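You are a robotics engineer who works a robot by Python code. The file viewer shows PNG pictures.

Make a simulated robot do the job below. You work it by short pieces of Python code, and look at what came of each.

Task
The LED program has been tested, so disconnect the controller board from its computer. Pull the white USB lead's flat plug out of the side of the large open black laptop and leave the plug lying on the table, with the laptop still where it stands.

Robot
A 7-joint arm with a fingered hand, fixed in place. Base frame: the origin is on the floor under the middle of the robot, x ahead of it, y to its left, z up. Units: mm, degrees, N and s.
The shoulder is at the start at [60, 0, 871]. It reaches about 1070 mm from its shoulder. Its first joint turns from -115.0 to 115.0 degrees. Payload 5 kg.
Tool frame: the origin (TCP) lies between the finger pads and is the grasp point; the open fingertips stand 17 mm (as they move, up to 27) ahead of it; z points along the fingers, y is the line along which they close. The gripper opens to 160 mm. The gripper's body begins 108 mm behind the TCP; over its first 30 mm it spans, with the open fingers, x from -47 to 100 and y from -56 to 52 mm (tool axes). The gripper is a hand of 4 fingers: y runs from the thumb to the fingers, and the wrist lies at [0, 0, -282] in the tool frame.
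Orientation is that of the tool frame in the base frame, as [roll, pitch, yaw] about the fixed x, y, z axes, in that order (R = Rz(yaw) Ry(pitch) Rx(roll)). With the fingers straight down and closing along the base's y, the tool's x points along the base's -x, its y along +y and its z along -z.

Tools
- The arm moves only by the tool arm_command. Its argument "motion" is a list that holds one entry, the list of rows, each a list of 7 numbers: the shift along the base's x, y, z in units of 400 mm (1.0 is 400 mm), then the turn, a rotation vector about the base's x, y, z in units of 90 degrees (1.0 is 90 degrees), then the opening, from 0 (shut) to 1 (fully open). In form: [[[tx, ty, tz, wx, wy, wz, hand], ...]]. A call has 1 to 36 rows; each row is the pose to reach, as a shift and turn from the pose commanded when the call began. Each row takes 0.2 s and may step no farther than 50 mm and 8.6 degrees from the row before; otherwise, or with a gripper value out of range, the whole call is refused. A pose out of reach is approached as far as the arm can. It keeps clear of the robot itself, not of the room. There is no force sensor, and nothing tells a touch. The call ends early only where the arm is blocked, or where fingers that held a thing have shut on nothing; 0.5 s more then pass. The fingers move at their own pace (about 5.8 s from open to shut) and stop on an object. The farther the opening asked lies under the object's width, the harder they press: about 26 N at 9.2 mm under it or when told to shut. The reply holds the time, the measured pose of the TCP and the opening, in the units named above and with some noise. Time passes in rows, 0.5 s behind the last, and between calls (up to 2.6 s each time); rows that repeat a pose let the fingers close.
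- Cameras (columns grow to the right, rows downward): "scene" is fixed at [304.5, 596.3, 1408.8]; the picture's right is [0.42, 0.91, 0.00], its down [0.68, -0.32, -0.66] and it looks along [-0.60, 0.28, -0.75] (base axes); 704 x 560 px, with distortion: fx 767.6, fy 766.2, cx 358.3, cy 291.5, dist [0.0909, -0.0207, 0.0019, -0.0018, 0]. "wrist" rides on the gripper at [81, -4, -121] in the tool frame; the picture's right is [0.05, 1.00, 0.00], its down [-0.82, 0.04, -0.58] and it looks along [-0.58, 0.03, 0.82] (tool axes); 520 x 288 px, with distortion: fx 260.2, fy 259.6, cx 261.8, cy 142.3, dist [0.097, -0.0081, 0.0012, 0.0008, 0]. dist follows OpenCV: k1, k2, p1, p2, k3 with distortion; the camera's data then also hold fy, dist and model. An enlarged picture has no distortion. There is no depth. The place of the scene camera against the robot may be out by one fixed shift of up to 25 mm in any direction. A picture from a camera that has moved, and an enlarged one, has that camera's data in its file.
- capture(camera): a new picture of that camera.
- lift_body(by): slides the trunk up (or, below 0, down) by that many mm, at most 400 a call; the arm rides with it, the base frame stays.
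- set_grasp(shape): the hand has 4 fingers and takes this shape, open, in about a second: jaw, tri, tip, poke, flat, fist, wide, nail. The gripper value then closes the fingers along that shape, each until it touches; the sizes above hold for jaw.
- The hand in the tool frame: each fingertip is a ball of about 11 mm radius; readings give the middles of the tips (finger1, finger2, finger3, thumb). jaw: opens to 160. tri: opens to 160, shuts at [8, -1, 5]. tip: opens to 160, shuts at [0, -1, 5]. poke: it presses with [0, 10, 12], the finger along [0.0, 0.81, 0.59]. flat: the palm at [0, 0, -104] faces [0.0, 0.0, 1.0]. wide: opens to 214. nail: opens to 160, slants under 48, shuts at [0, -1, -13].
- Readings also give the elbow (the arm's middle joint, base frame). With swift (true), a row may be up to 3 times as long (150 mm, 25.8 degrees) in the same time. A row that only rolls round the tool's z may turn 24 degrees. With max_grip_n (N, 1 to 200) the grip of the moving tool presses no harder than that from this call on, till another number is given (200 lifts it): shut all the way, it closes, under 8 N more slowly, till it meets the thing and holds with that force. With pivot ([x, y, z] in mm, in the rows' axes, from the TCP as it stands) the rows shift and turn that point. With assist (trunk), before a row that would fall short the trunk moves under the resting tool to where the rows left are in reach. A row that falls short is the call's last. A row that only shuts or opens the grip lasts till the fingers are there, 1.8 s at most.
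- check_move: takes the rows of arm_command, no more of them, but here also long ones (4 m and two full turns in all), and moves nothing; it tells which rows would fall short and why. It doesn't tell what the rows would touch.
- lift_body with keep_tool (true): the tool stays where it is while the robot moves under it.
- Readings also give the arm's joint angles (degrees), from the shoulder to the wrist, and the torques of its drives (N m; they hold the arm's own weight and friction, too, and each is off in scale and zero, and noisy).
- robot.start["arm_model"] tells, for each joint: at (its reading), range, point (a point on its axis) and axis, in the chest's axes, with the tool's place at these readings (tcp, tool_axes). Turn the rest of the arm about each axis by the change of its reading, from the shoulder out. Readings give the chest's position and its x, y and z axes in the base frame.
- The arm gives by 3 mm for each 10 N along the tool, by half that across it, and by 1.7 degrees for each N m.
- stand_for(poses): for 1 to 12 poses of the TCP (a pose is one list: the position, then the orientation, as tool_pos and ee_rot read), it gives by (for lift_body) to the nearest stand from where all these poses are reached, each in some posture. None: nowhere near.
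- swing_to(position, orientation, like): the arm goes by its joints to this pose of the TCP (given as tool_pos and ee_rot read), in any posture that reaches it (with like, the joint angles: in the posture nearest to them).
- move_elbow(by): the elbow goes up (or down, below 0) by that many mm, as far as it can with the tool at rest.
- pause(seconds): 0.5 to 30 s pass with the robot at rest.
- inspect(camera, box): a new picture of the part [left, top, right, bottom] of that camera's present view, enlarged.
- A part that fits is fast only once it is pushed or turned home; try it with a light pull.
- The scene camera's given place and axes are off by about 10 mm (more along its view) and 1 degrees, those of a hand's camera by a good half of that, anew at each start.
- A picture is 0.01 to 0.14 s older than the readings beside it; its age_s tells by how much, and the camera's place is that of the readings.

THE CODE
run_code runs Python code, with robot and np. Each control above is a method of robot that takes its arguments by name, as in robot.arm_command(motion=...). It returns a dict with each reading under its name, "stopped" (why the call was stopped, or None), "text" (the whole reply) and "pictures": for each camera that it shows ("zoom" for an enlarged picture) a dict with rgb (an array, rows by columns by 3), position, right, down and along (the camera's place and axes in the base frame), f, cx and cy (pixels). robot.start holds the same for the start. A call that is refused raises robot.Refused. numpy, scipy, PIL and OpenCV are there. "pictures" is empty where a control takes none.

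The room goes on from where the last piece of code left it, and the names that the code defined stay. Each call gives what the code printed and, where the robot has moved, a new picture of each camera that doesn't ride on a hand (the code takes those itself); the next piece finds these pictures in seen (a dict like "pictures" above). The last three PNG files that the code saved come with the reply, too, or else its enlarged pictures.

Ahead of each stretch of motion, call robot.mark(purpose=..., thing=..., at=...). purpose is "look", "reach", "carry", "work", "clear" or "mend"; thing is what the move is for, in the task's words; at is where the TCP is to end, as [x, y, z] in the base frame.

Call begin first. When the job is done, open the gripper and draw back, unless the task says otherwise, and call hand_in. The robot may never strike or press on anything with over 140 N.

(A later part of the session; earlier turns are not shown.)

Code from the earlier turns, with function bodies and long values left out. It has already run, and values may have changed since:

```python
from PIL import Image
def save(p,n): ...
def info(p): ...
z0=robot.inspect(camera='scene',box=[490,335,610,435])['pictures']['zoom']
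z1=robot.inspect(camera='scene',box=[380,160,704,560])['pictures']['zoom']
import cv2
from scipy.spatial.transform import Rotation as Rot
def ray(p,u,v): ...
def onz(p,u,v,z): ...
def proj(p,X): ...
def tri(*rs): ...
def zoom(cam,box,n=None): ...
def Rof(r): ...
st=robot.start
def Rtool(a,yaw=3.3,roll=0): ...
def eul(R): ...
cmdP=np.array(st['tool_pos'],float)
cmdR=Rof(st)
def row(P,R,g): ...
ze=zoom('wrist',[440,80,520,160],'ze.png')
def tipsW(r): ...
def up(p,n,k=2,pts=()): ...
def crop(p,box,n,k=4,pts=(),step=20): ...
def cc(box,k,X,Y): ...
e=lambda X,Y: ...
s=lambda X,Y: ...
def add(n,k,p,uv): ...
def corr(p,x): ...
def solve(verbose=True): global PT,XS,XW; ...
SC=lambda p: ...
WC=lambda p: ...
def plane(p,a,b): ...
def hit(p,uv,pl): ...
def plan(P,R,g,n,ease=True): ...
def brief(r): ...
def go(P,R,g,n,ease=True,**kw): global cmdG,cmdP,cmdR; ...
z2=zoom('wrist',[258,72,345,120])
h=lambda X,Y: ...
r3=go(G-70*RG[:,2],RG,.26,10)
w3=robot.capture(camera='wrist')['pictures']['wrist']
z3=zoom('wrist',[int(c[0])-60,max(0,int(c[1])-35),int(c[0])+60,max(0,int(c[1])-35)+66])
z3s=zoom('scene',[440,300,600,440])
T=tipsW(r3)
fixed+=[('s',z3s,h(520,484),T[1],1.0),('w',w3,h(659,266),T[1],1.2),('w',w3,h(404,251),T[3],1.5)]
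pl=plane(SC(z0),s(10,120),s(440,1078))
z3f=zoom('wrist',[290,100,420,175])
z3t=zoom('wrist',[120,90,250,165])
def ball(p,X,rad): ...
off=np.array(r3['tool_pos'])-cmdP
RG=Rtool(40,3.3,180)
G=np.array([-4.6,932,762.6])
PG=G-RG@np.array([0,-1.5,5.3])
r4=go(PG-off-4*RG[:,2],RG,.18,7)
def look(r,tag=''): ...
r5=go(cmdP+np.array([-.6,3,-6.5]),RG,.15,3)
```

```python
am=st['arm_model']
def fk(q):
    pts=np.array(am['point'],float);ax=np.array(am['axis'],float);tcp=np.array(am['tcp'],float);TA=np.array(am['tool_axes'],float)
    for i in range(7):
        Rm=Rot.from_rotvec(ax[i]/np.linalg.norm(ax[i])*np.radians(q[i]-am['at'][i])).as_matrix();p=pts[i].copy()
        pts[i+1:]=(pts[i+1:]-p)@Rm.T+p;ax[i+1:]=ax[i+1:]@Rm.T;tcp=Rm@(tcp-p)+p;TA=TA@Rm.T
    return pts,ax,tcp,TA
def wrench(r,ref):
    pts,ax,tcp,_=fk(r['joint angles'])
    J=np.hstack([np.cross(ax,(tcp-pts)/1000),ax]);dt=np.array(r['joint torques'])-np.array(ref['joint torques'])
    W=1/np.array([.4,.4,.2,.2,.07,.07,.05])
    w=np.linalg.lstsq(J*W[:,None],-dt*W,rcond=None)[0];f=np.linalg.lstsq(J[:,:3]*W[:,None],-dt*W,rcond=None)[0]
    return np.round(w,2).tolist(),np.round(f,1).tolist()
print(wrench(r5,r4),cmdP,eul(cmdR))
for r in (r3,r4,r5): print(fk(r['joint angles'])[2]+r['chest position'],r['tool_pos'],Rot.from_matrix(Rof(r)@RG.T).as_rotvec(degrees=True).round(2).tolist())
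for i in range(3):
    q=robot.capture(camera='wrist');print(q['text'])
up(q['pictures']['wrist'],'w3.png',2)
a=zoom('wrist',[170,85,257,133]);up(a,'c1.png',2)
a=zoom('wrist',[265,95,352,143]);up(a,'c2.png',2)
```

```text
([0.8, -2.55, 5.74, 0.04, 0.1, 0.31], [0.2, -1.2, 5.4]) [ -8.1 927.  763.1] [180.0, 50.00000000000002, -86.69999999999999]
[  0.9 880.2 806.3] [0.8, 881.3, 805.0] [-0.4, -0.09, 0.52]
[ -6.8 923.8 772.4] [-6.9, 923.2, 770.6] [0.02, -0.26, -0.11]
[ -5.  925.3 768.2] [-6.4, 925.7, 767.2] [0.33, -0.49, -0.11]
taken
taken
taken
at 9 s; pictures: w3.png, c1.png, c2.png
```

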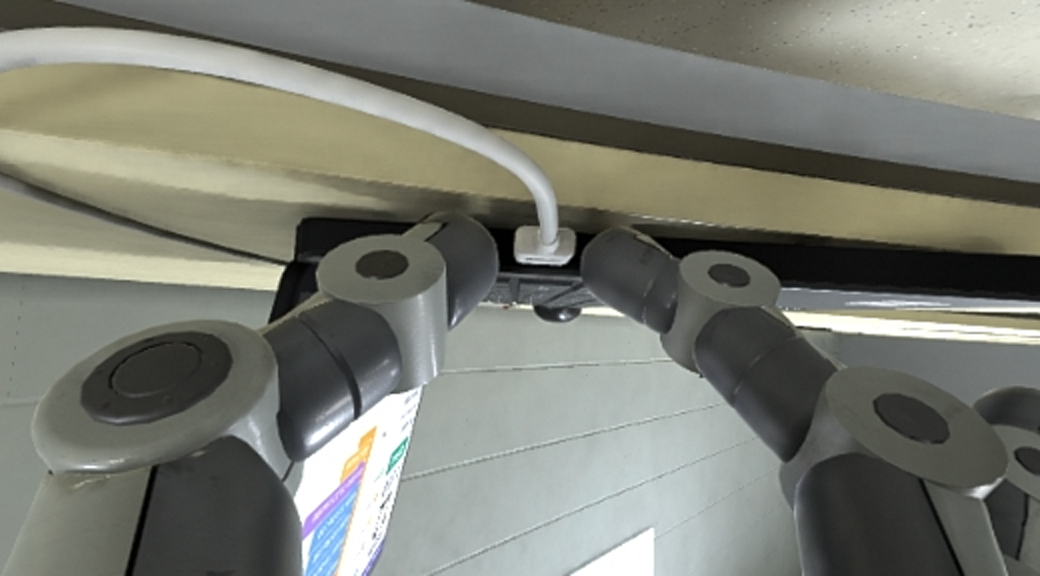

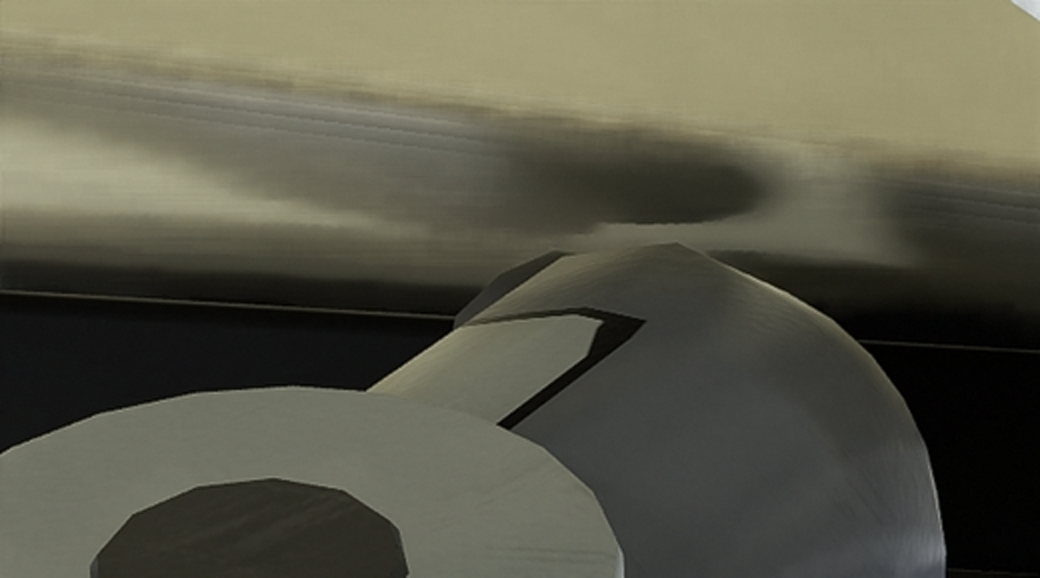

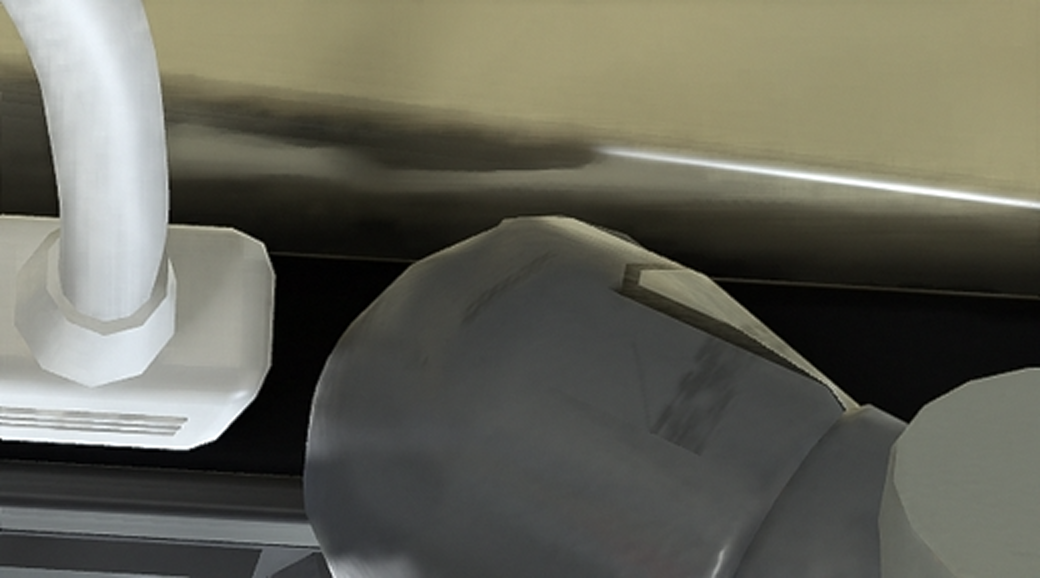

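```python
P=cmdP+np.array([0,.7,2.0])
rows=[row(P,RG,.15),row(P,RG,0)]
r6=robot.arm_command(motion=[[[float(v) for v in q] for q in rows]]);cmdP=P;cmdG=0;brief(r6);print(wrench(r6,r4))
a6,b6=look(r6)
```

```text
{'stopped': None, 'clock': 10.6, 'tool_pos': [-6.6, 927.9, 767.0], 'ee_rot': [-179.3, 50.2, -86.1], 'finger_gap': 10.1, 'fingertips': [[29.6, 112.2, -4.4], [0.6, 15.7, 5.3], [-30.4, 112.9, -5.0], [-0.7, -16.9, 4.5]], 'joint angles': [-78.6, 58.1, 33.1, 58.8, -66.7, 28.1, -59.8], 'joint torques': [-0.53, -30.56, 5.52, -8.97, 0.11, -0.57, 0.11], 'elbow': [108.7, 344.0, 1048.2], 'chest position': [0.4, -0.3, 871.4]}
([1.12, -4.17, 3.34, 1.54, -0.13, -0.25], [0.8, 2.4, 3.6])
tips [-22.5 930.7 763. ] [ 10.1 932.8 764.8]
at 11 s; pictures: scene, c1.png, c2.png
```

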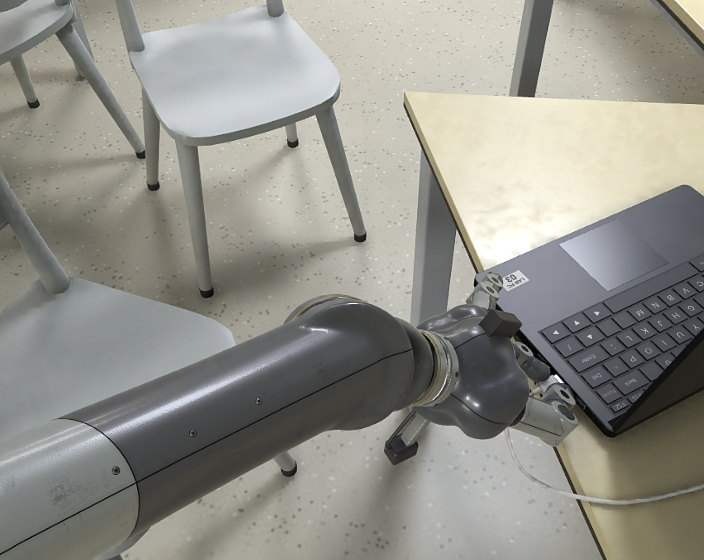

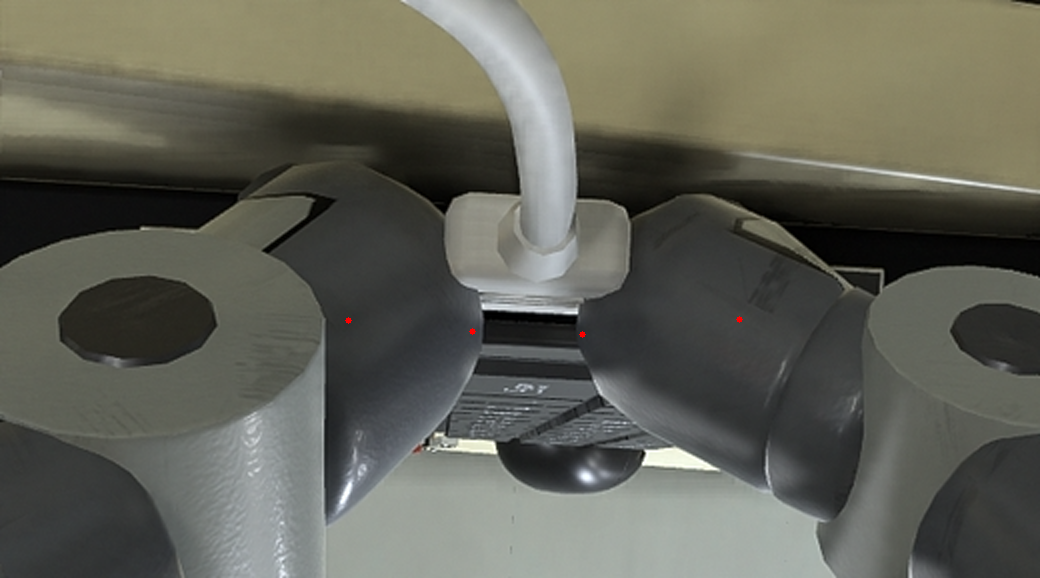

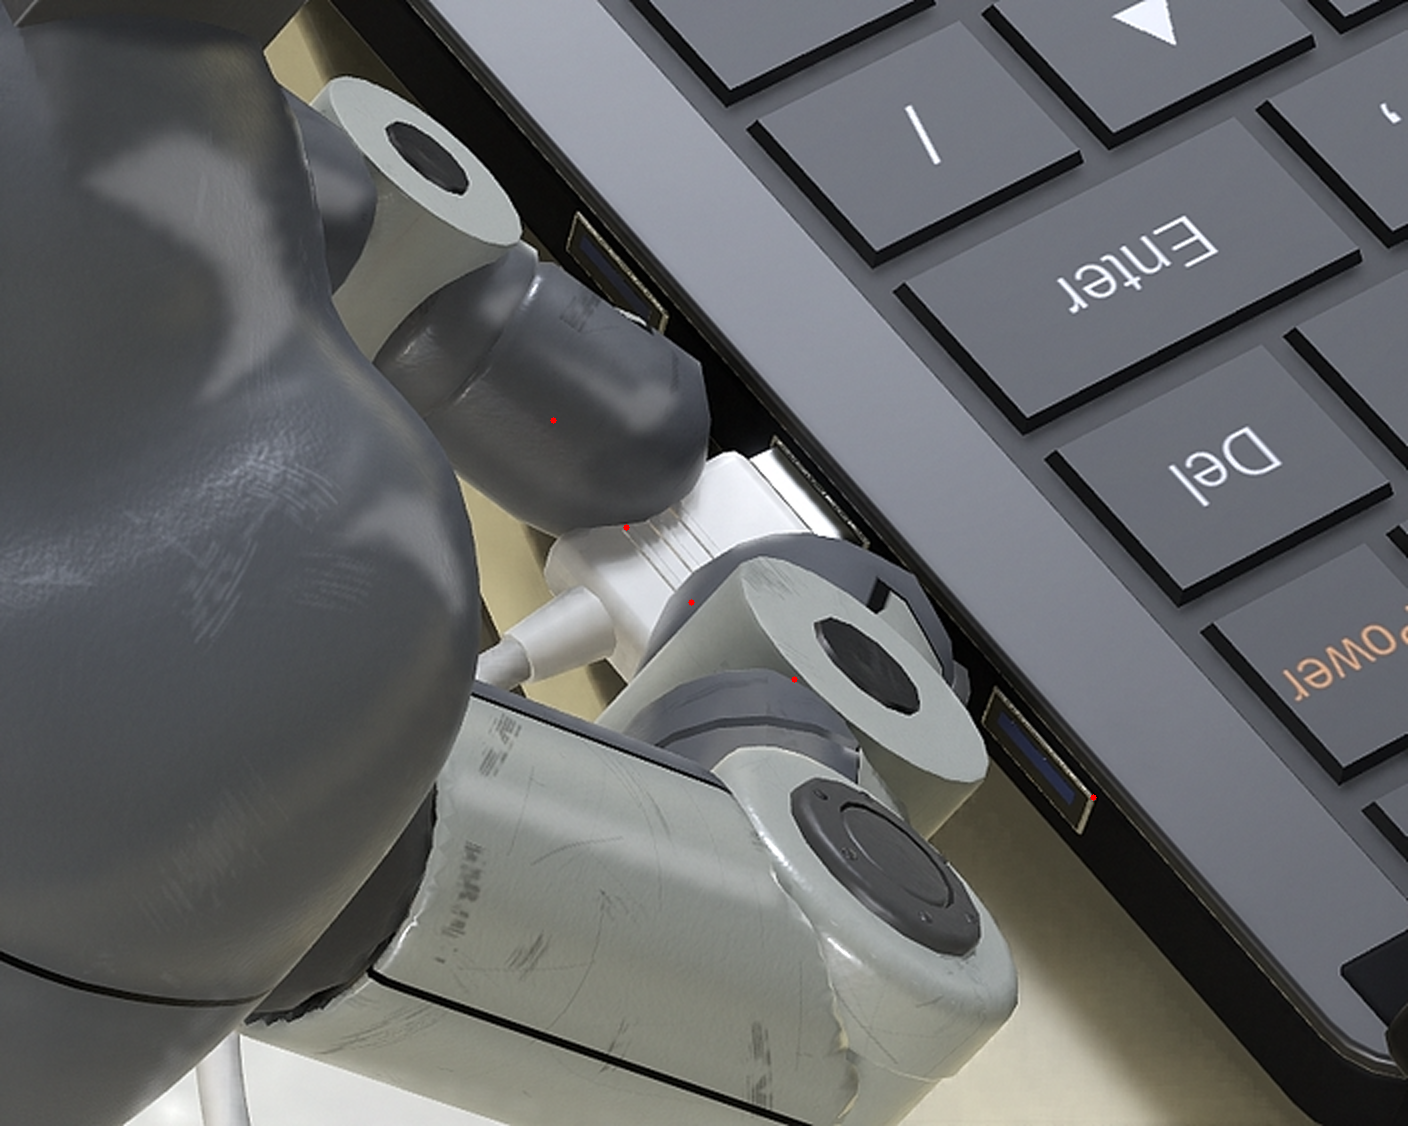

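```python
out=np.array([np.sin(np.radians(3.4)),-np.cos(np.radians(3.4)),0])
robot.mark(purpose='work',thing="white USB lead's flat plug",at=(cmdP+out*22).tolist())
r7=go(cmdP+out*7+[0,0,.8],RG,0,4,ease=False);print(wrench(r7,r4))
a7,b7=look(r7)
```

```text
{'stopped': None, 'clock': 11.7, 'tool_pos': [-7.4, 921.9, 767.9], 'ee_rot': [-179.5, 50.3, -86.3], 'finger_gap': 9.5, 'fingertips': [[30.2, 94.3, 5.6], [0.6, 15.7, 5.3], [-29.8, 96.3, 4.4], [-0.7, -16.9, 4.5]], 'joint angles': [-78.5, 56.7, 32.3, 61.2, -67.0, 26.8, -57.6], 'joint torques': [0.66, -32.82, 5.22, -9.0, -0.01, -0.23, 0.1], 'elbow': [106.9, 337.9, 1054.6], 'chest position': [0.4, -0.0, 871.4]}
([-0.63, 3.65, 0.71, 0.89, -0.08, -0.17], [-0.8, 7.2, 0.9])
tips [-23.3 924.7 764. ] [  9.3 926.8 765.7]
at 12 s; pictures: scene, c1.png, c2.png
```

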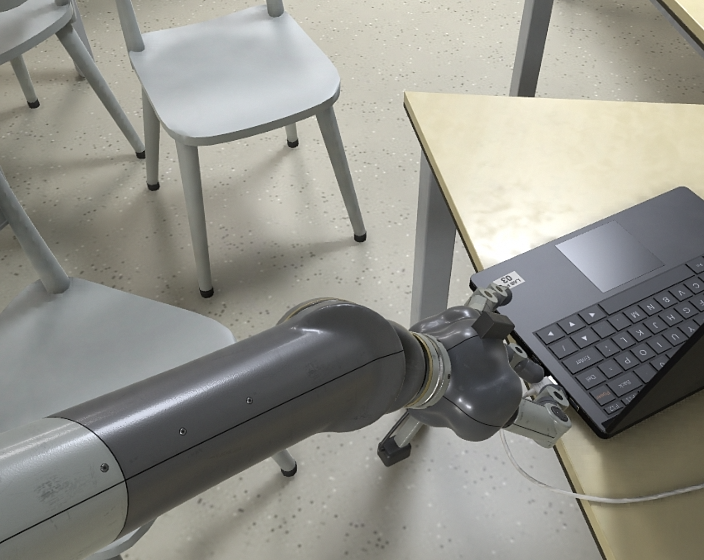

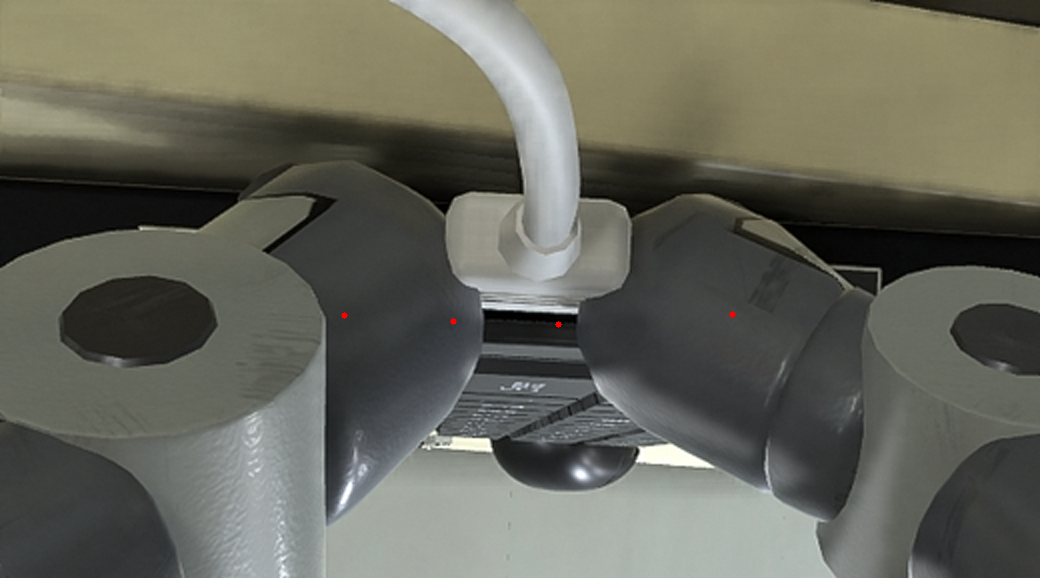

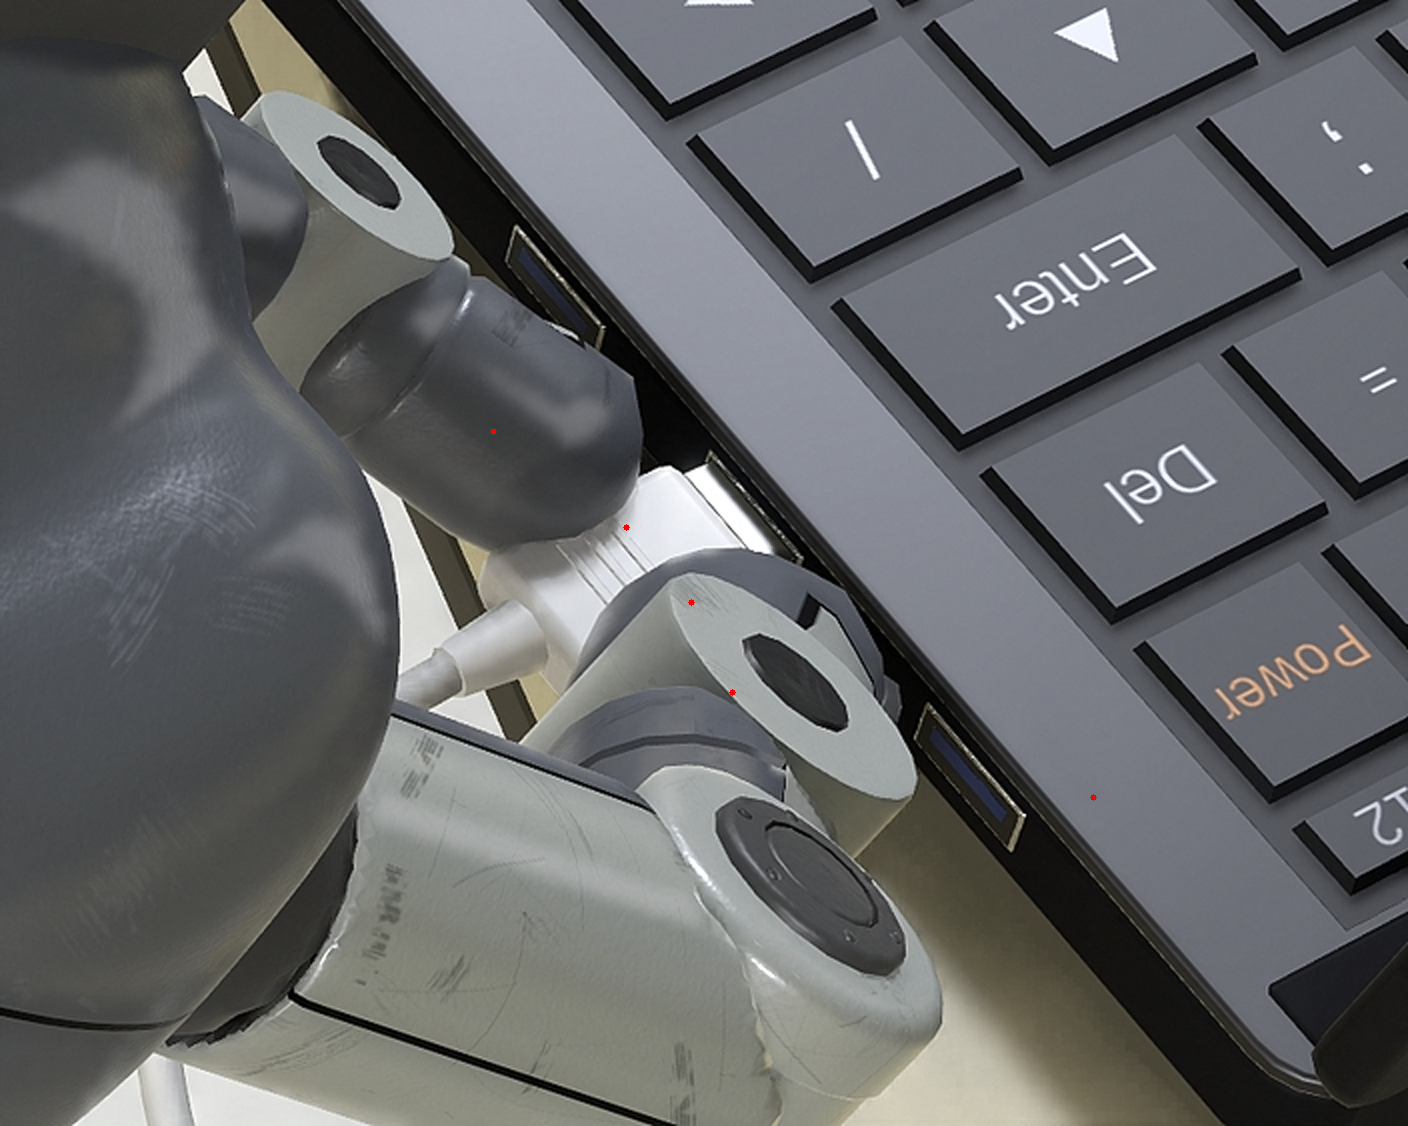

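```python
zl0=z1
def lap(show=False):
    p=zoom('scene',[380,160,704,560])
    g0=cv2.cvtColor(zl0['rgb'],cv2.COLOR_RGB2GRAY);g1=cv2.cvtColor(p['rgb'],cv2.COLOR_RGB2GRAY)
    m=np.zeros_like(g0);cv2.fillPoly(m,[np.array([[450,245],[700,120],[700,190],[560,345],[535,340]])],255)
    P0=cv2.goodFeaturesToTrack(g0,120,.03,6,mask=m)[:,0];A=[];B=[]
    for x,y in P0.astype(int):
        if x>660: continue
        t=g0[y-12:y+13,x-12:x+13];S=g1[y-42:y+43,x-42:x+43]
        c=cv2.matchTemplate(S,t,cv2.TM_CCOEFF_NORMED);_,mx,_,(u,v)=cv2.minMaxLoc(c)
        if mx<.85 or not(0<u<60 and 0<v<60): continue
        du=.5*(c[v,u-1]-c[v,u+1])/(c[v,u-1]-2*mx+c[v,u+1]);dv=.5*(c[v-1,u]-c[v+1,u])/(c[v-1,u]-2*mx+c[v+1,u])
        A.append(onz(SC(zl0),x,y,770)[:2]);B.append(onz(SC(p),x+u-30+du,y+v-30+dv,770)[:2])
    c0=np.array([-5.5,946.8]);A=np.array(A)-c0;B=np.array(B)-c0
    M,inl=cv2.estimateAffinePartial2D(A,B,ransacReprojThreshold=.5)
    print('laptop shift at port',M[:,2].round(2).tolist(),'turn',round(float(np.degrees(np.arctan2(M[1,0],M[0,0]))),2),'n',int(inl.sum()))
lap()
T=tipsW(r7);print(T)
w=robot.capture(camera='wrist')['pictures']['wrist'];up(w,'w3.png',2,[proj(WC(w),X) for X in T])
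b=zoom('scene',[450,250,570,350]);up(b,'c2.png',2,[proj(SC(b),X) for X in T])
```

```text
laptop shift at port [-1.19, -6.06] turn -0.48 n 63
[array([-100.5,  901.5,  740.6]), array([-23.3, 924.7, 764. ]), array([-104.9,  938.7,  787.5]), array([  9.3, 926.8, 765.7])]
at 12 s; pictures: w3.png, c2.png
```

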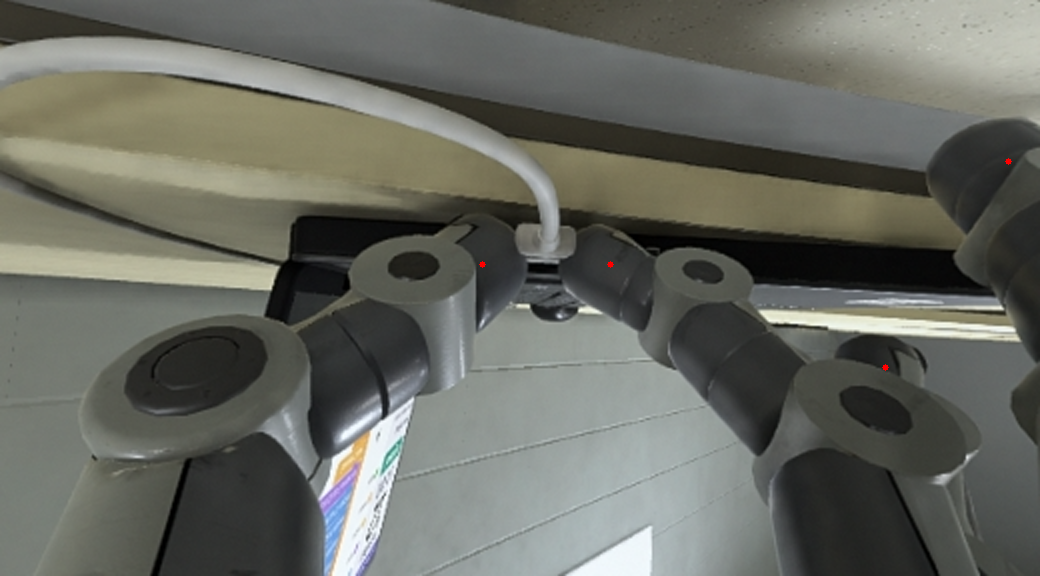

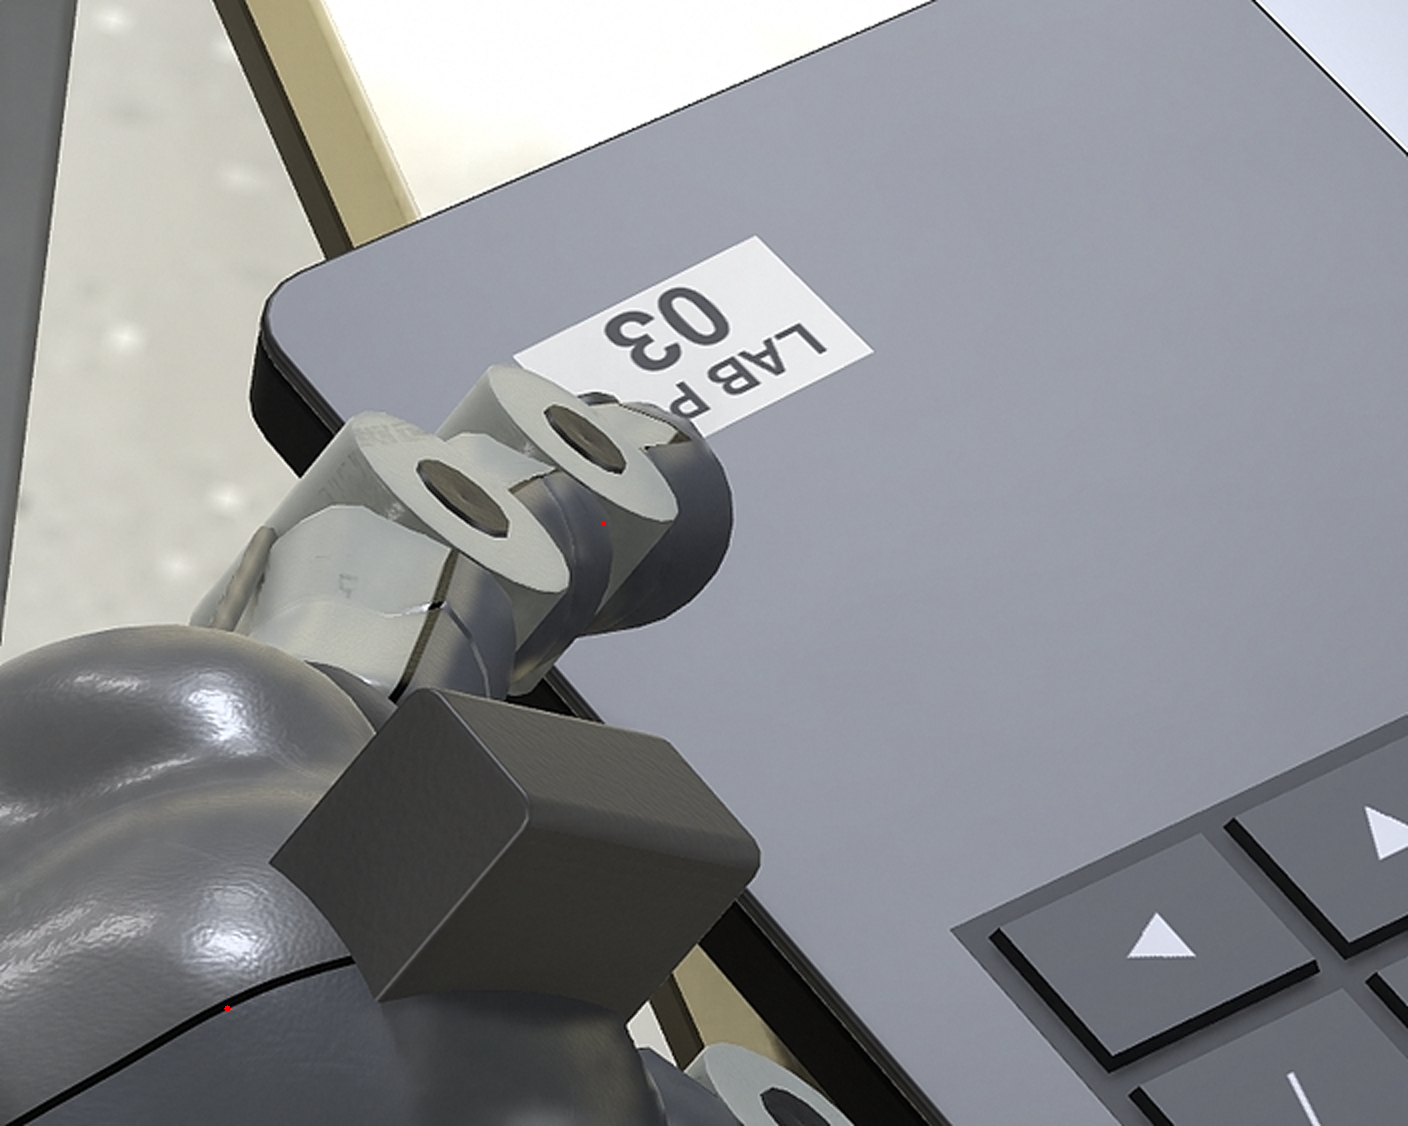

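```python
PIN=np.array([0,-.6,5.]);BR=np.array([-30,94,5.])
def about(ptool,rotv,shift=(0,0,0)):
    c=cmdP+cmdR@ptool;R=Rot.from_rotvec(rotv,degrees=True).as_matrix()@cmdR
    return c+np.array(shift)-R@ptool,R
P,R=about(PIN,np.array([0,0,4.])+out*2.5,-out*8+[1.0,0,0])
robot.mark(purpose='mend',thing='large open black laptop',at=P.tolist())
r8=go(P,R,0,4);print(wrench(r8,r4));lap()
def look2(r):
    T=tipsW(r);print('spare',T[2],T[0]);a,b=look(r)
    c=zoom('wrist',[390,125,500,200]);d=zoom('scene',[450,250,570,350])
    im=np.vstack([cv2.resize(c['rgb'],None,fx=2,fy=2,interpolation=cv2.INTER_CUBIC),np.pad(d['rgb'],((0,0),(0,1040-704),(0,0)))]);Image.fromarray(im).save('c3.png')
    return a,b,c,d
L8=look2(r8)
```

```text
{'stopped': None, 'clock': 12.9, 'tool_pos': [-4.9, 926.7, 768.0], 'ee_rot': [-176.6, 49.7, -80.7], 'finger_gap': 9.9, 'fingertips': [[30.2, 94.3, 5.6], [0.6, 15.7, 5.3], [-29.3, 93.8, 5.5], [-0.2, -16.3, 3.3]], 'joint angles': [-76.8, 58.7, 36.0, 58.9, -65.7, 28.5, -66.6], 'joint torques': [-1.4, -31.61, 6.43, -10.33, -0.45, -2.0, -0.17], 'elbow': [119.5, 342.9, 1045.2], 'chest position': [0.6, -0.7, 871.5]}
([2.29, -7.35, 3.45, 0.52, -0.03, -0.54], [2.8, -7.0, 4.1])
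laptop shift at port [0.4, -1.8] turn 0.24 n 77
spare [-101.4  938.6  783.2] [-95.7 900.7 737.7]
tips [-20.8 928.5 763.5] [ 11.  931.2 766.6]
at 13 s; pictures: scene, c1.png, c2.png, c3.png
```

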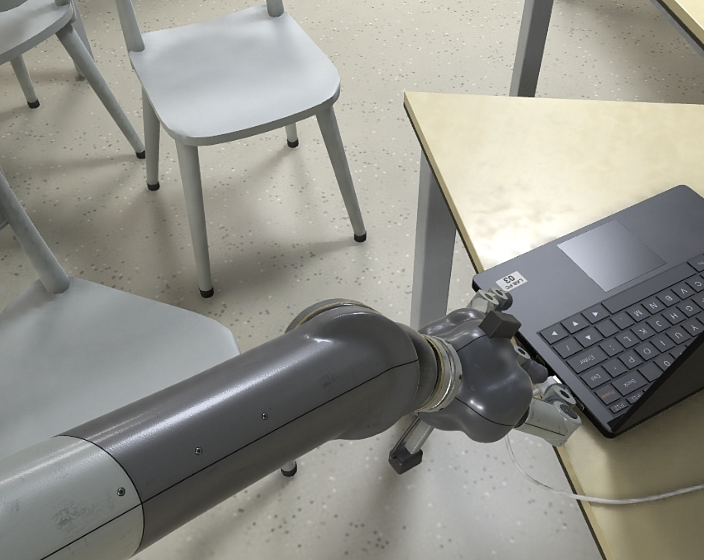

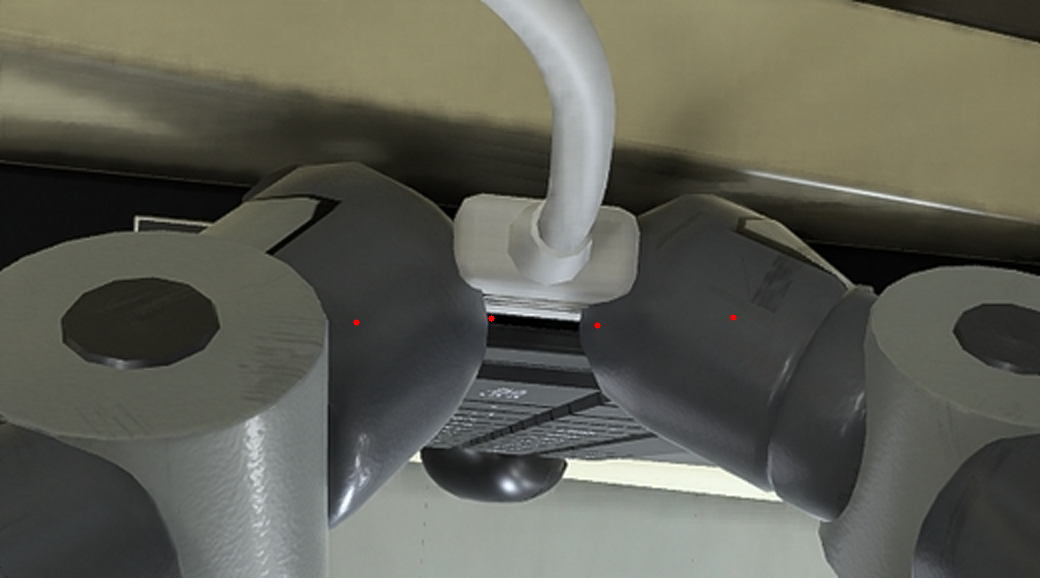

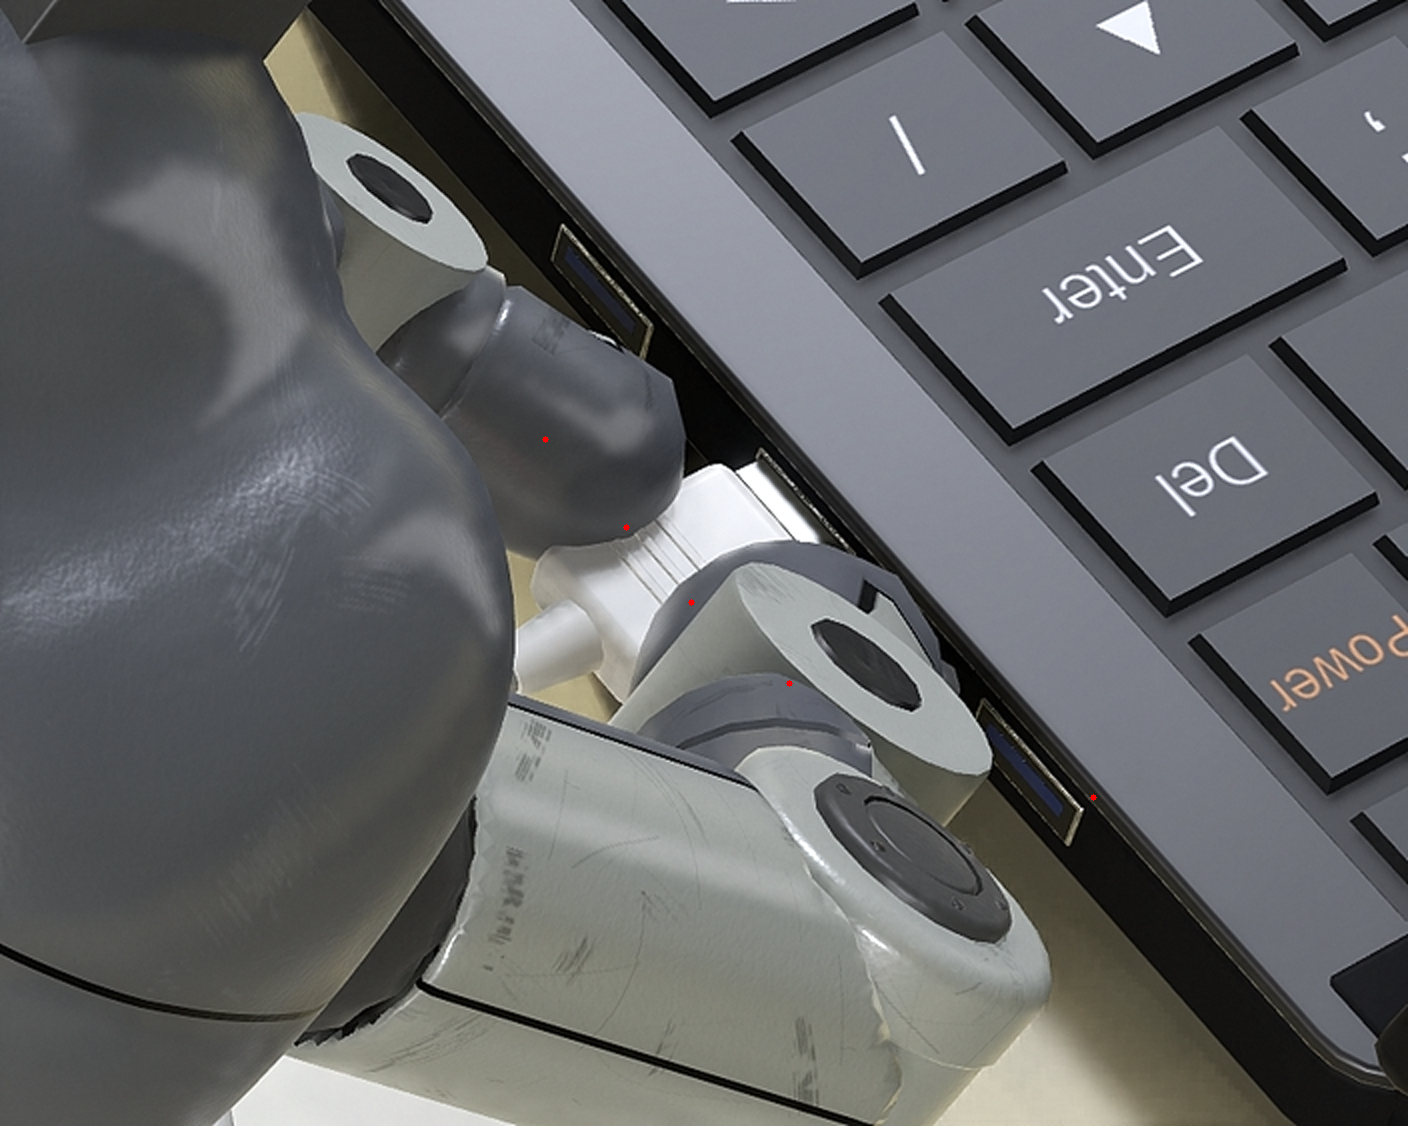

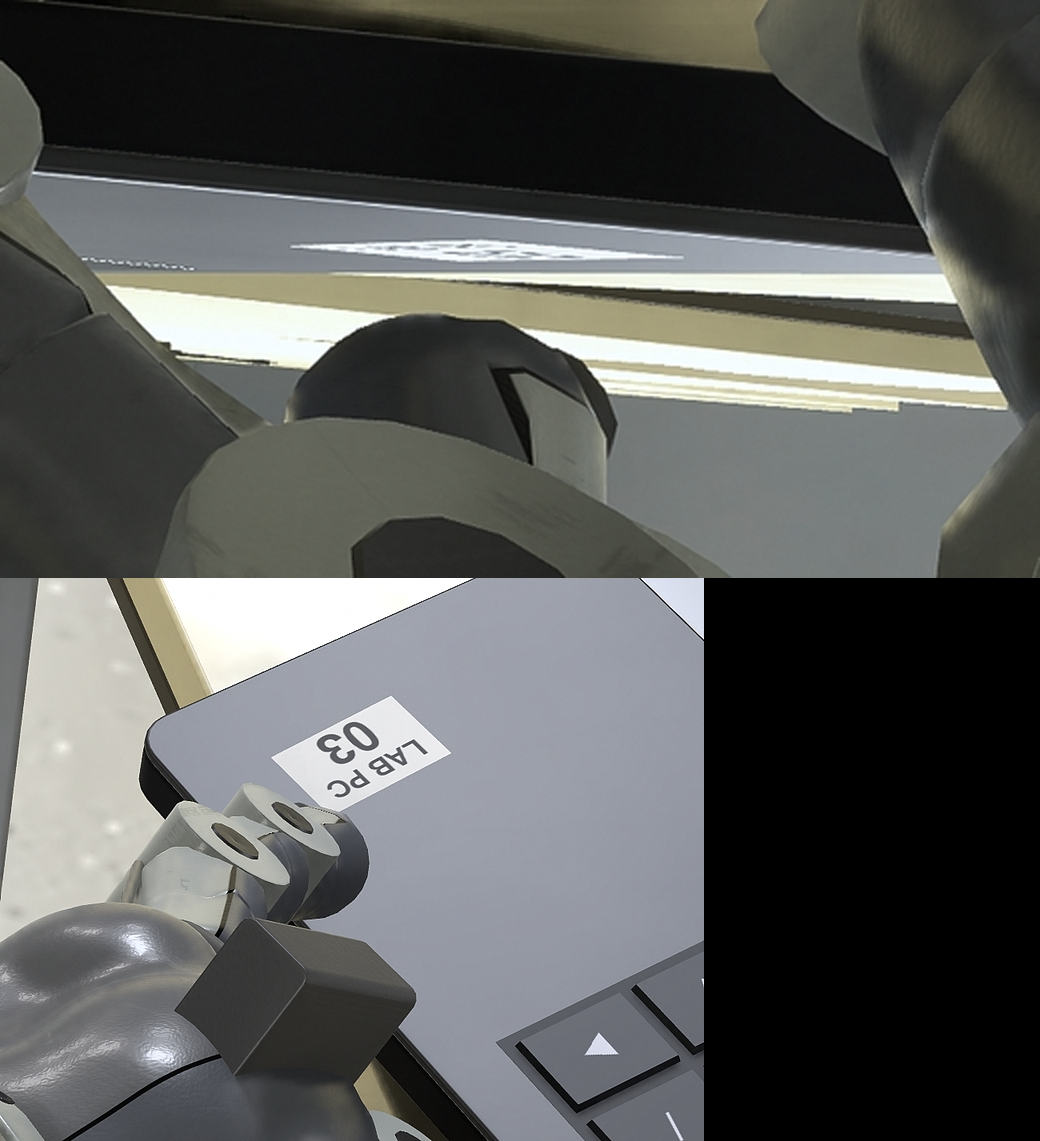

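```python
P,R=about(PIN,np.array([0,0,1.3])+out*5.3,-out*1.8+[-.5,0,0])
robot.mark(purpose='work',thing="white USB lead's flat plug",at=P.tolist())
r9=go(P,R,0,4);print(wrench(r9,r4));lap()
def dev(r): print('dev',np.array(r['tool_pos'])-cmdP,Rot.from_matrix(Rof(r)@cmdR.T).as_rotvec(degrees=True).round(2).tolist())
dev(r9);L9=look2(r9)
```

```text
{'stopped': None, 'clock': 13.9, 'tool_pos': [-7.0, 929.4, 767.3], 'ee_rot': [-168.4, 48.7, -72.8], 'finger_gap': 10.0, 'fingertips': [[30.2, 94.3, 5.6], [0.6, 15.7, 5.3], [-29.3, 93.8, 5.5], [-0.2, -16.3, 3.3]], 'joint angles': [-78.9, 58.6, 33.8, 57.8, -68.0, 29.9, -68.8], 'joint torques': [-0.73, -31.92, 5.17, -11.36, -0.55, -1.64, 0.01], 'elbow': [103.3, 345.7, 1043.3], 'chest position': [0.4, -0.6, 871.5]}
([2.12, -11.29, 3.29, 1.16, 0.4, 0.27], [0.6, -5.9, 3.4])
laptop shift at port [-0.2, 1.47] turn 0.38 n 58
dev [ 0.9 -1.   1.5] [-0.23, 0.12, -0.24]
spare [-104.8  938.4  773.3] [-93.7 900.9 728.5]
tips [-22.4 930.8 761.3] [  8.9 934.4 767.5]
at 14 s; pictures: scene, c1.png, c2.png, c3.png
```

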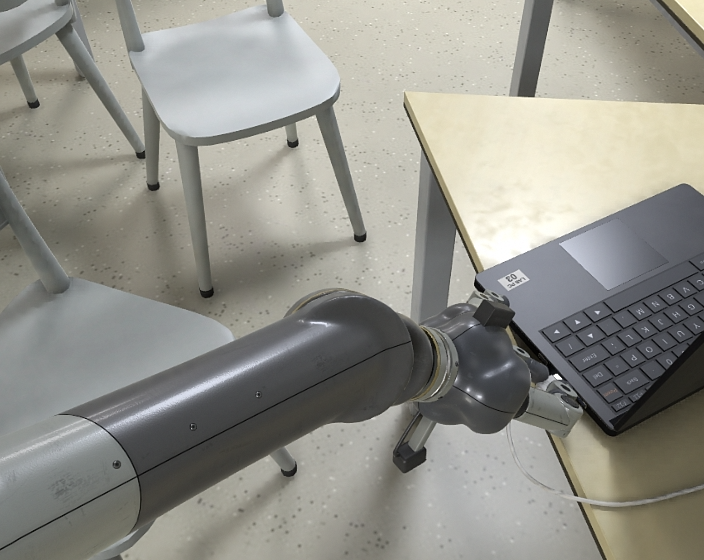

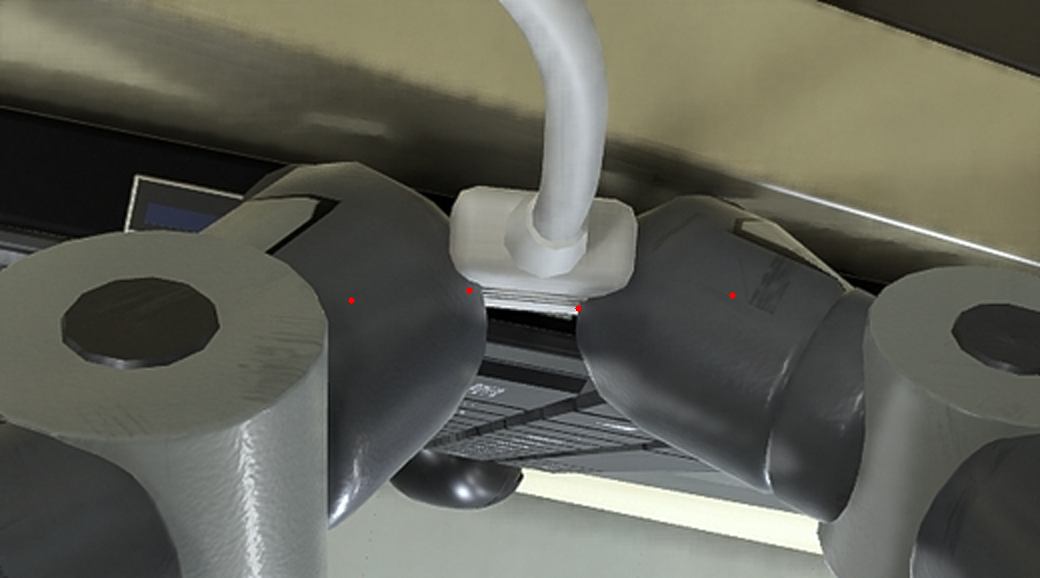

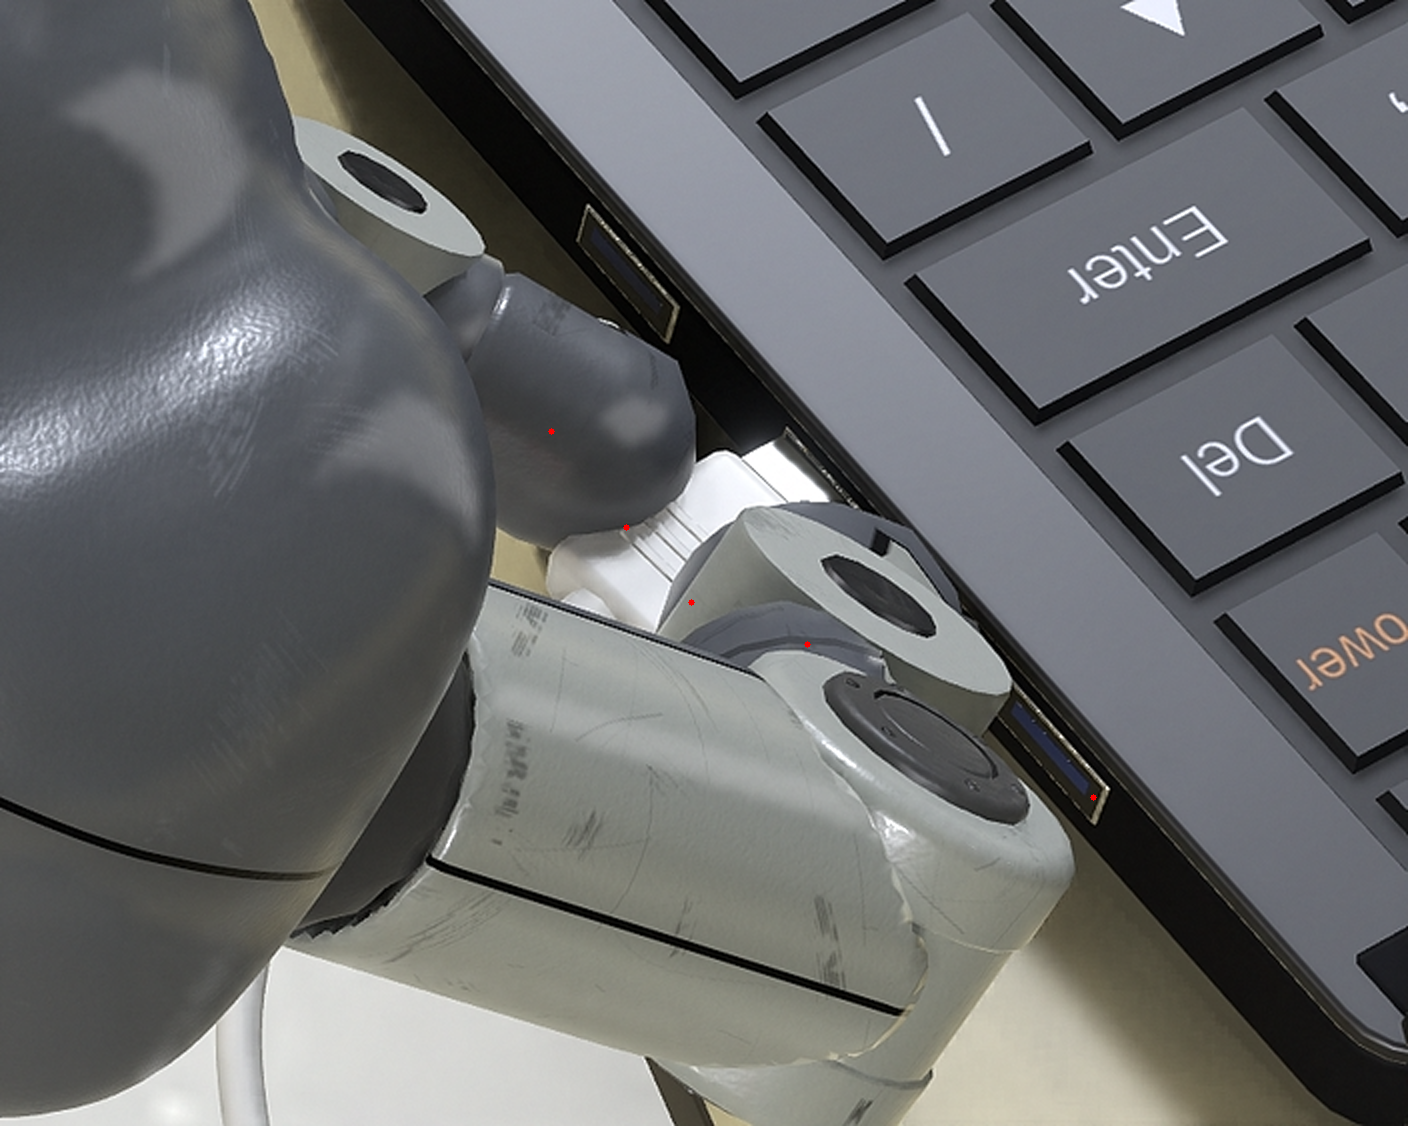

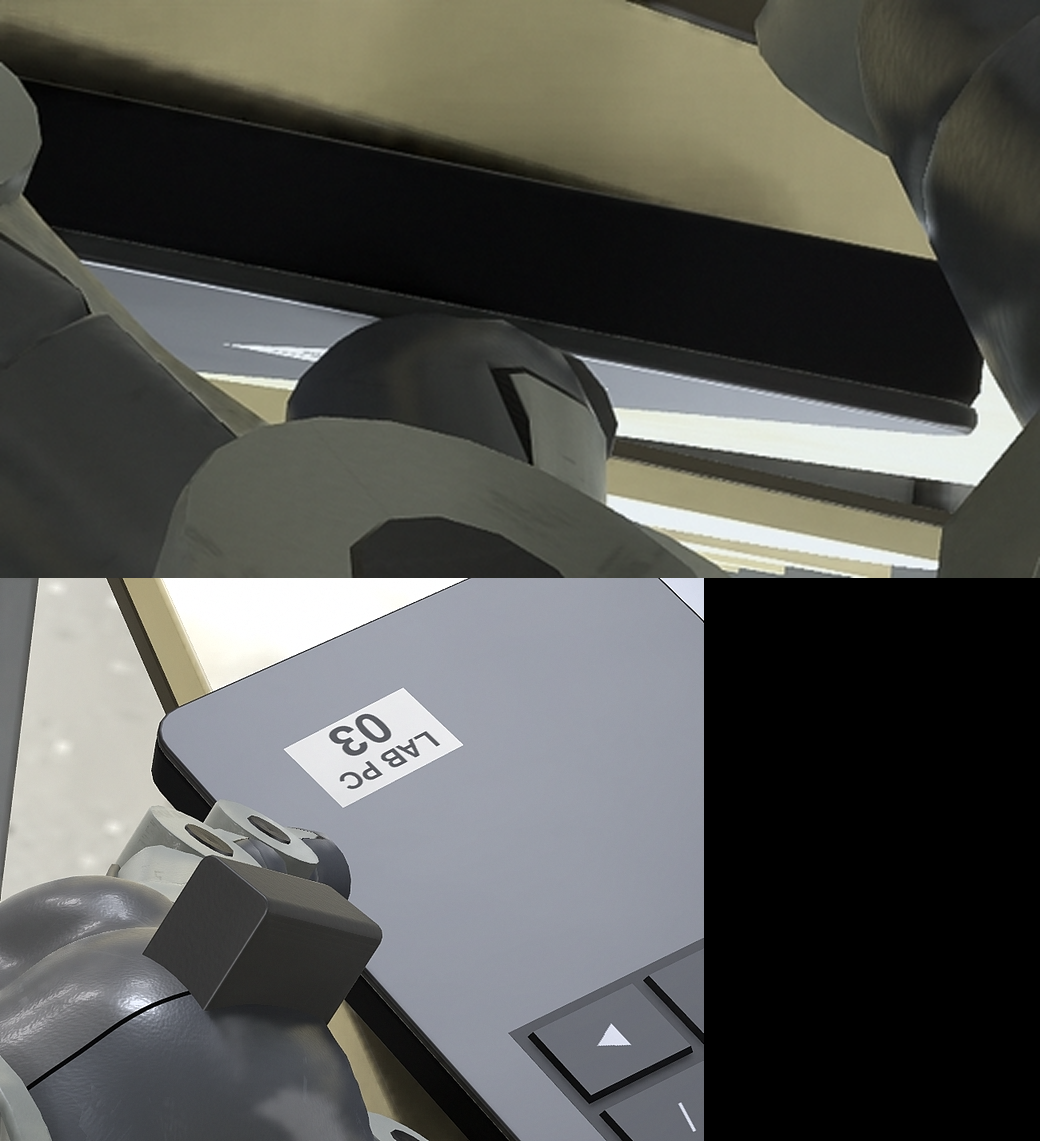

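```python
P,R=about(BR,[0,0,-3.5],[.8,0,0])
robot.mark(purpose='work',thing="white USB lead's flat plug",at=P.tolist())
r10=go(P,R,0,4);print(wrench(r10,r4));lap();dev(r10);L10=look2(r10)
```

```text
{'stopped': None, 'clock': 15.0, 'tool_pos': [-7.4, 925.2, 767.2], 'ee_rot': [-168.3, 49.2, -76.1], 'finger_gap': 9.9, 'fingertips': [[30.2, 94.3, 5.6], [0.3, 14.5, 5.6], [-29.0, 95.1, 4.3], [-0.2, -16.3, 3.3]], 'joint angles': [-81.6, 56.9, 29.3, 59.4, -70.3, 29.6, -60.5], 'joint torques': [-0.7, -31.94, 4.36, -9.62, -0.36, -0.75, 0.07], 'elbow': [91.7, 342.0, 1052.9], 'chest position': [0.2, -0.5, 871.4]}
([1.2, -1.99, 3.57, 0.22, 0.58, 0.65], [-0.6, 0.5, 3.1])
laptop shift at port [-0.22, 1.58] turn 0.39 n 62
dev [0.4 0.7 1.4] [0.28, 0.19, -0.11]
spare [-105.8  938.7  773.8] [-95.7 902.2 728.3]
tips [-21.6 928.1 761.5] [  8.7 929.3 767.4]
at 15 s; pictures: scene, c1.png, c2.png, c3.png
```

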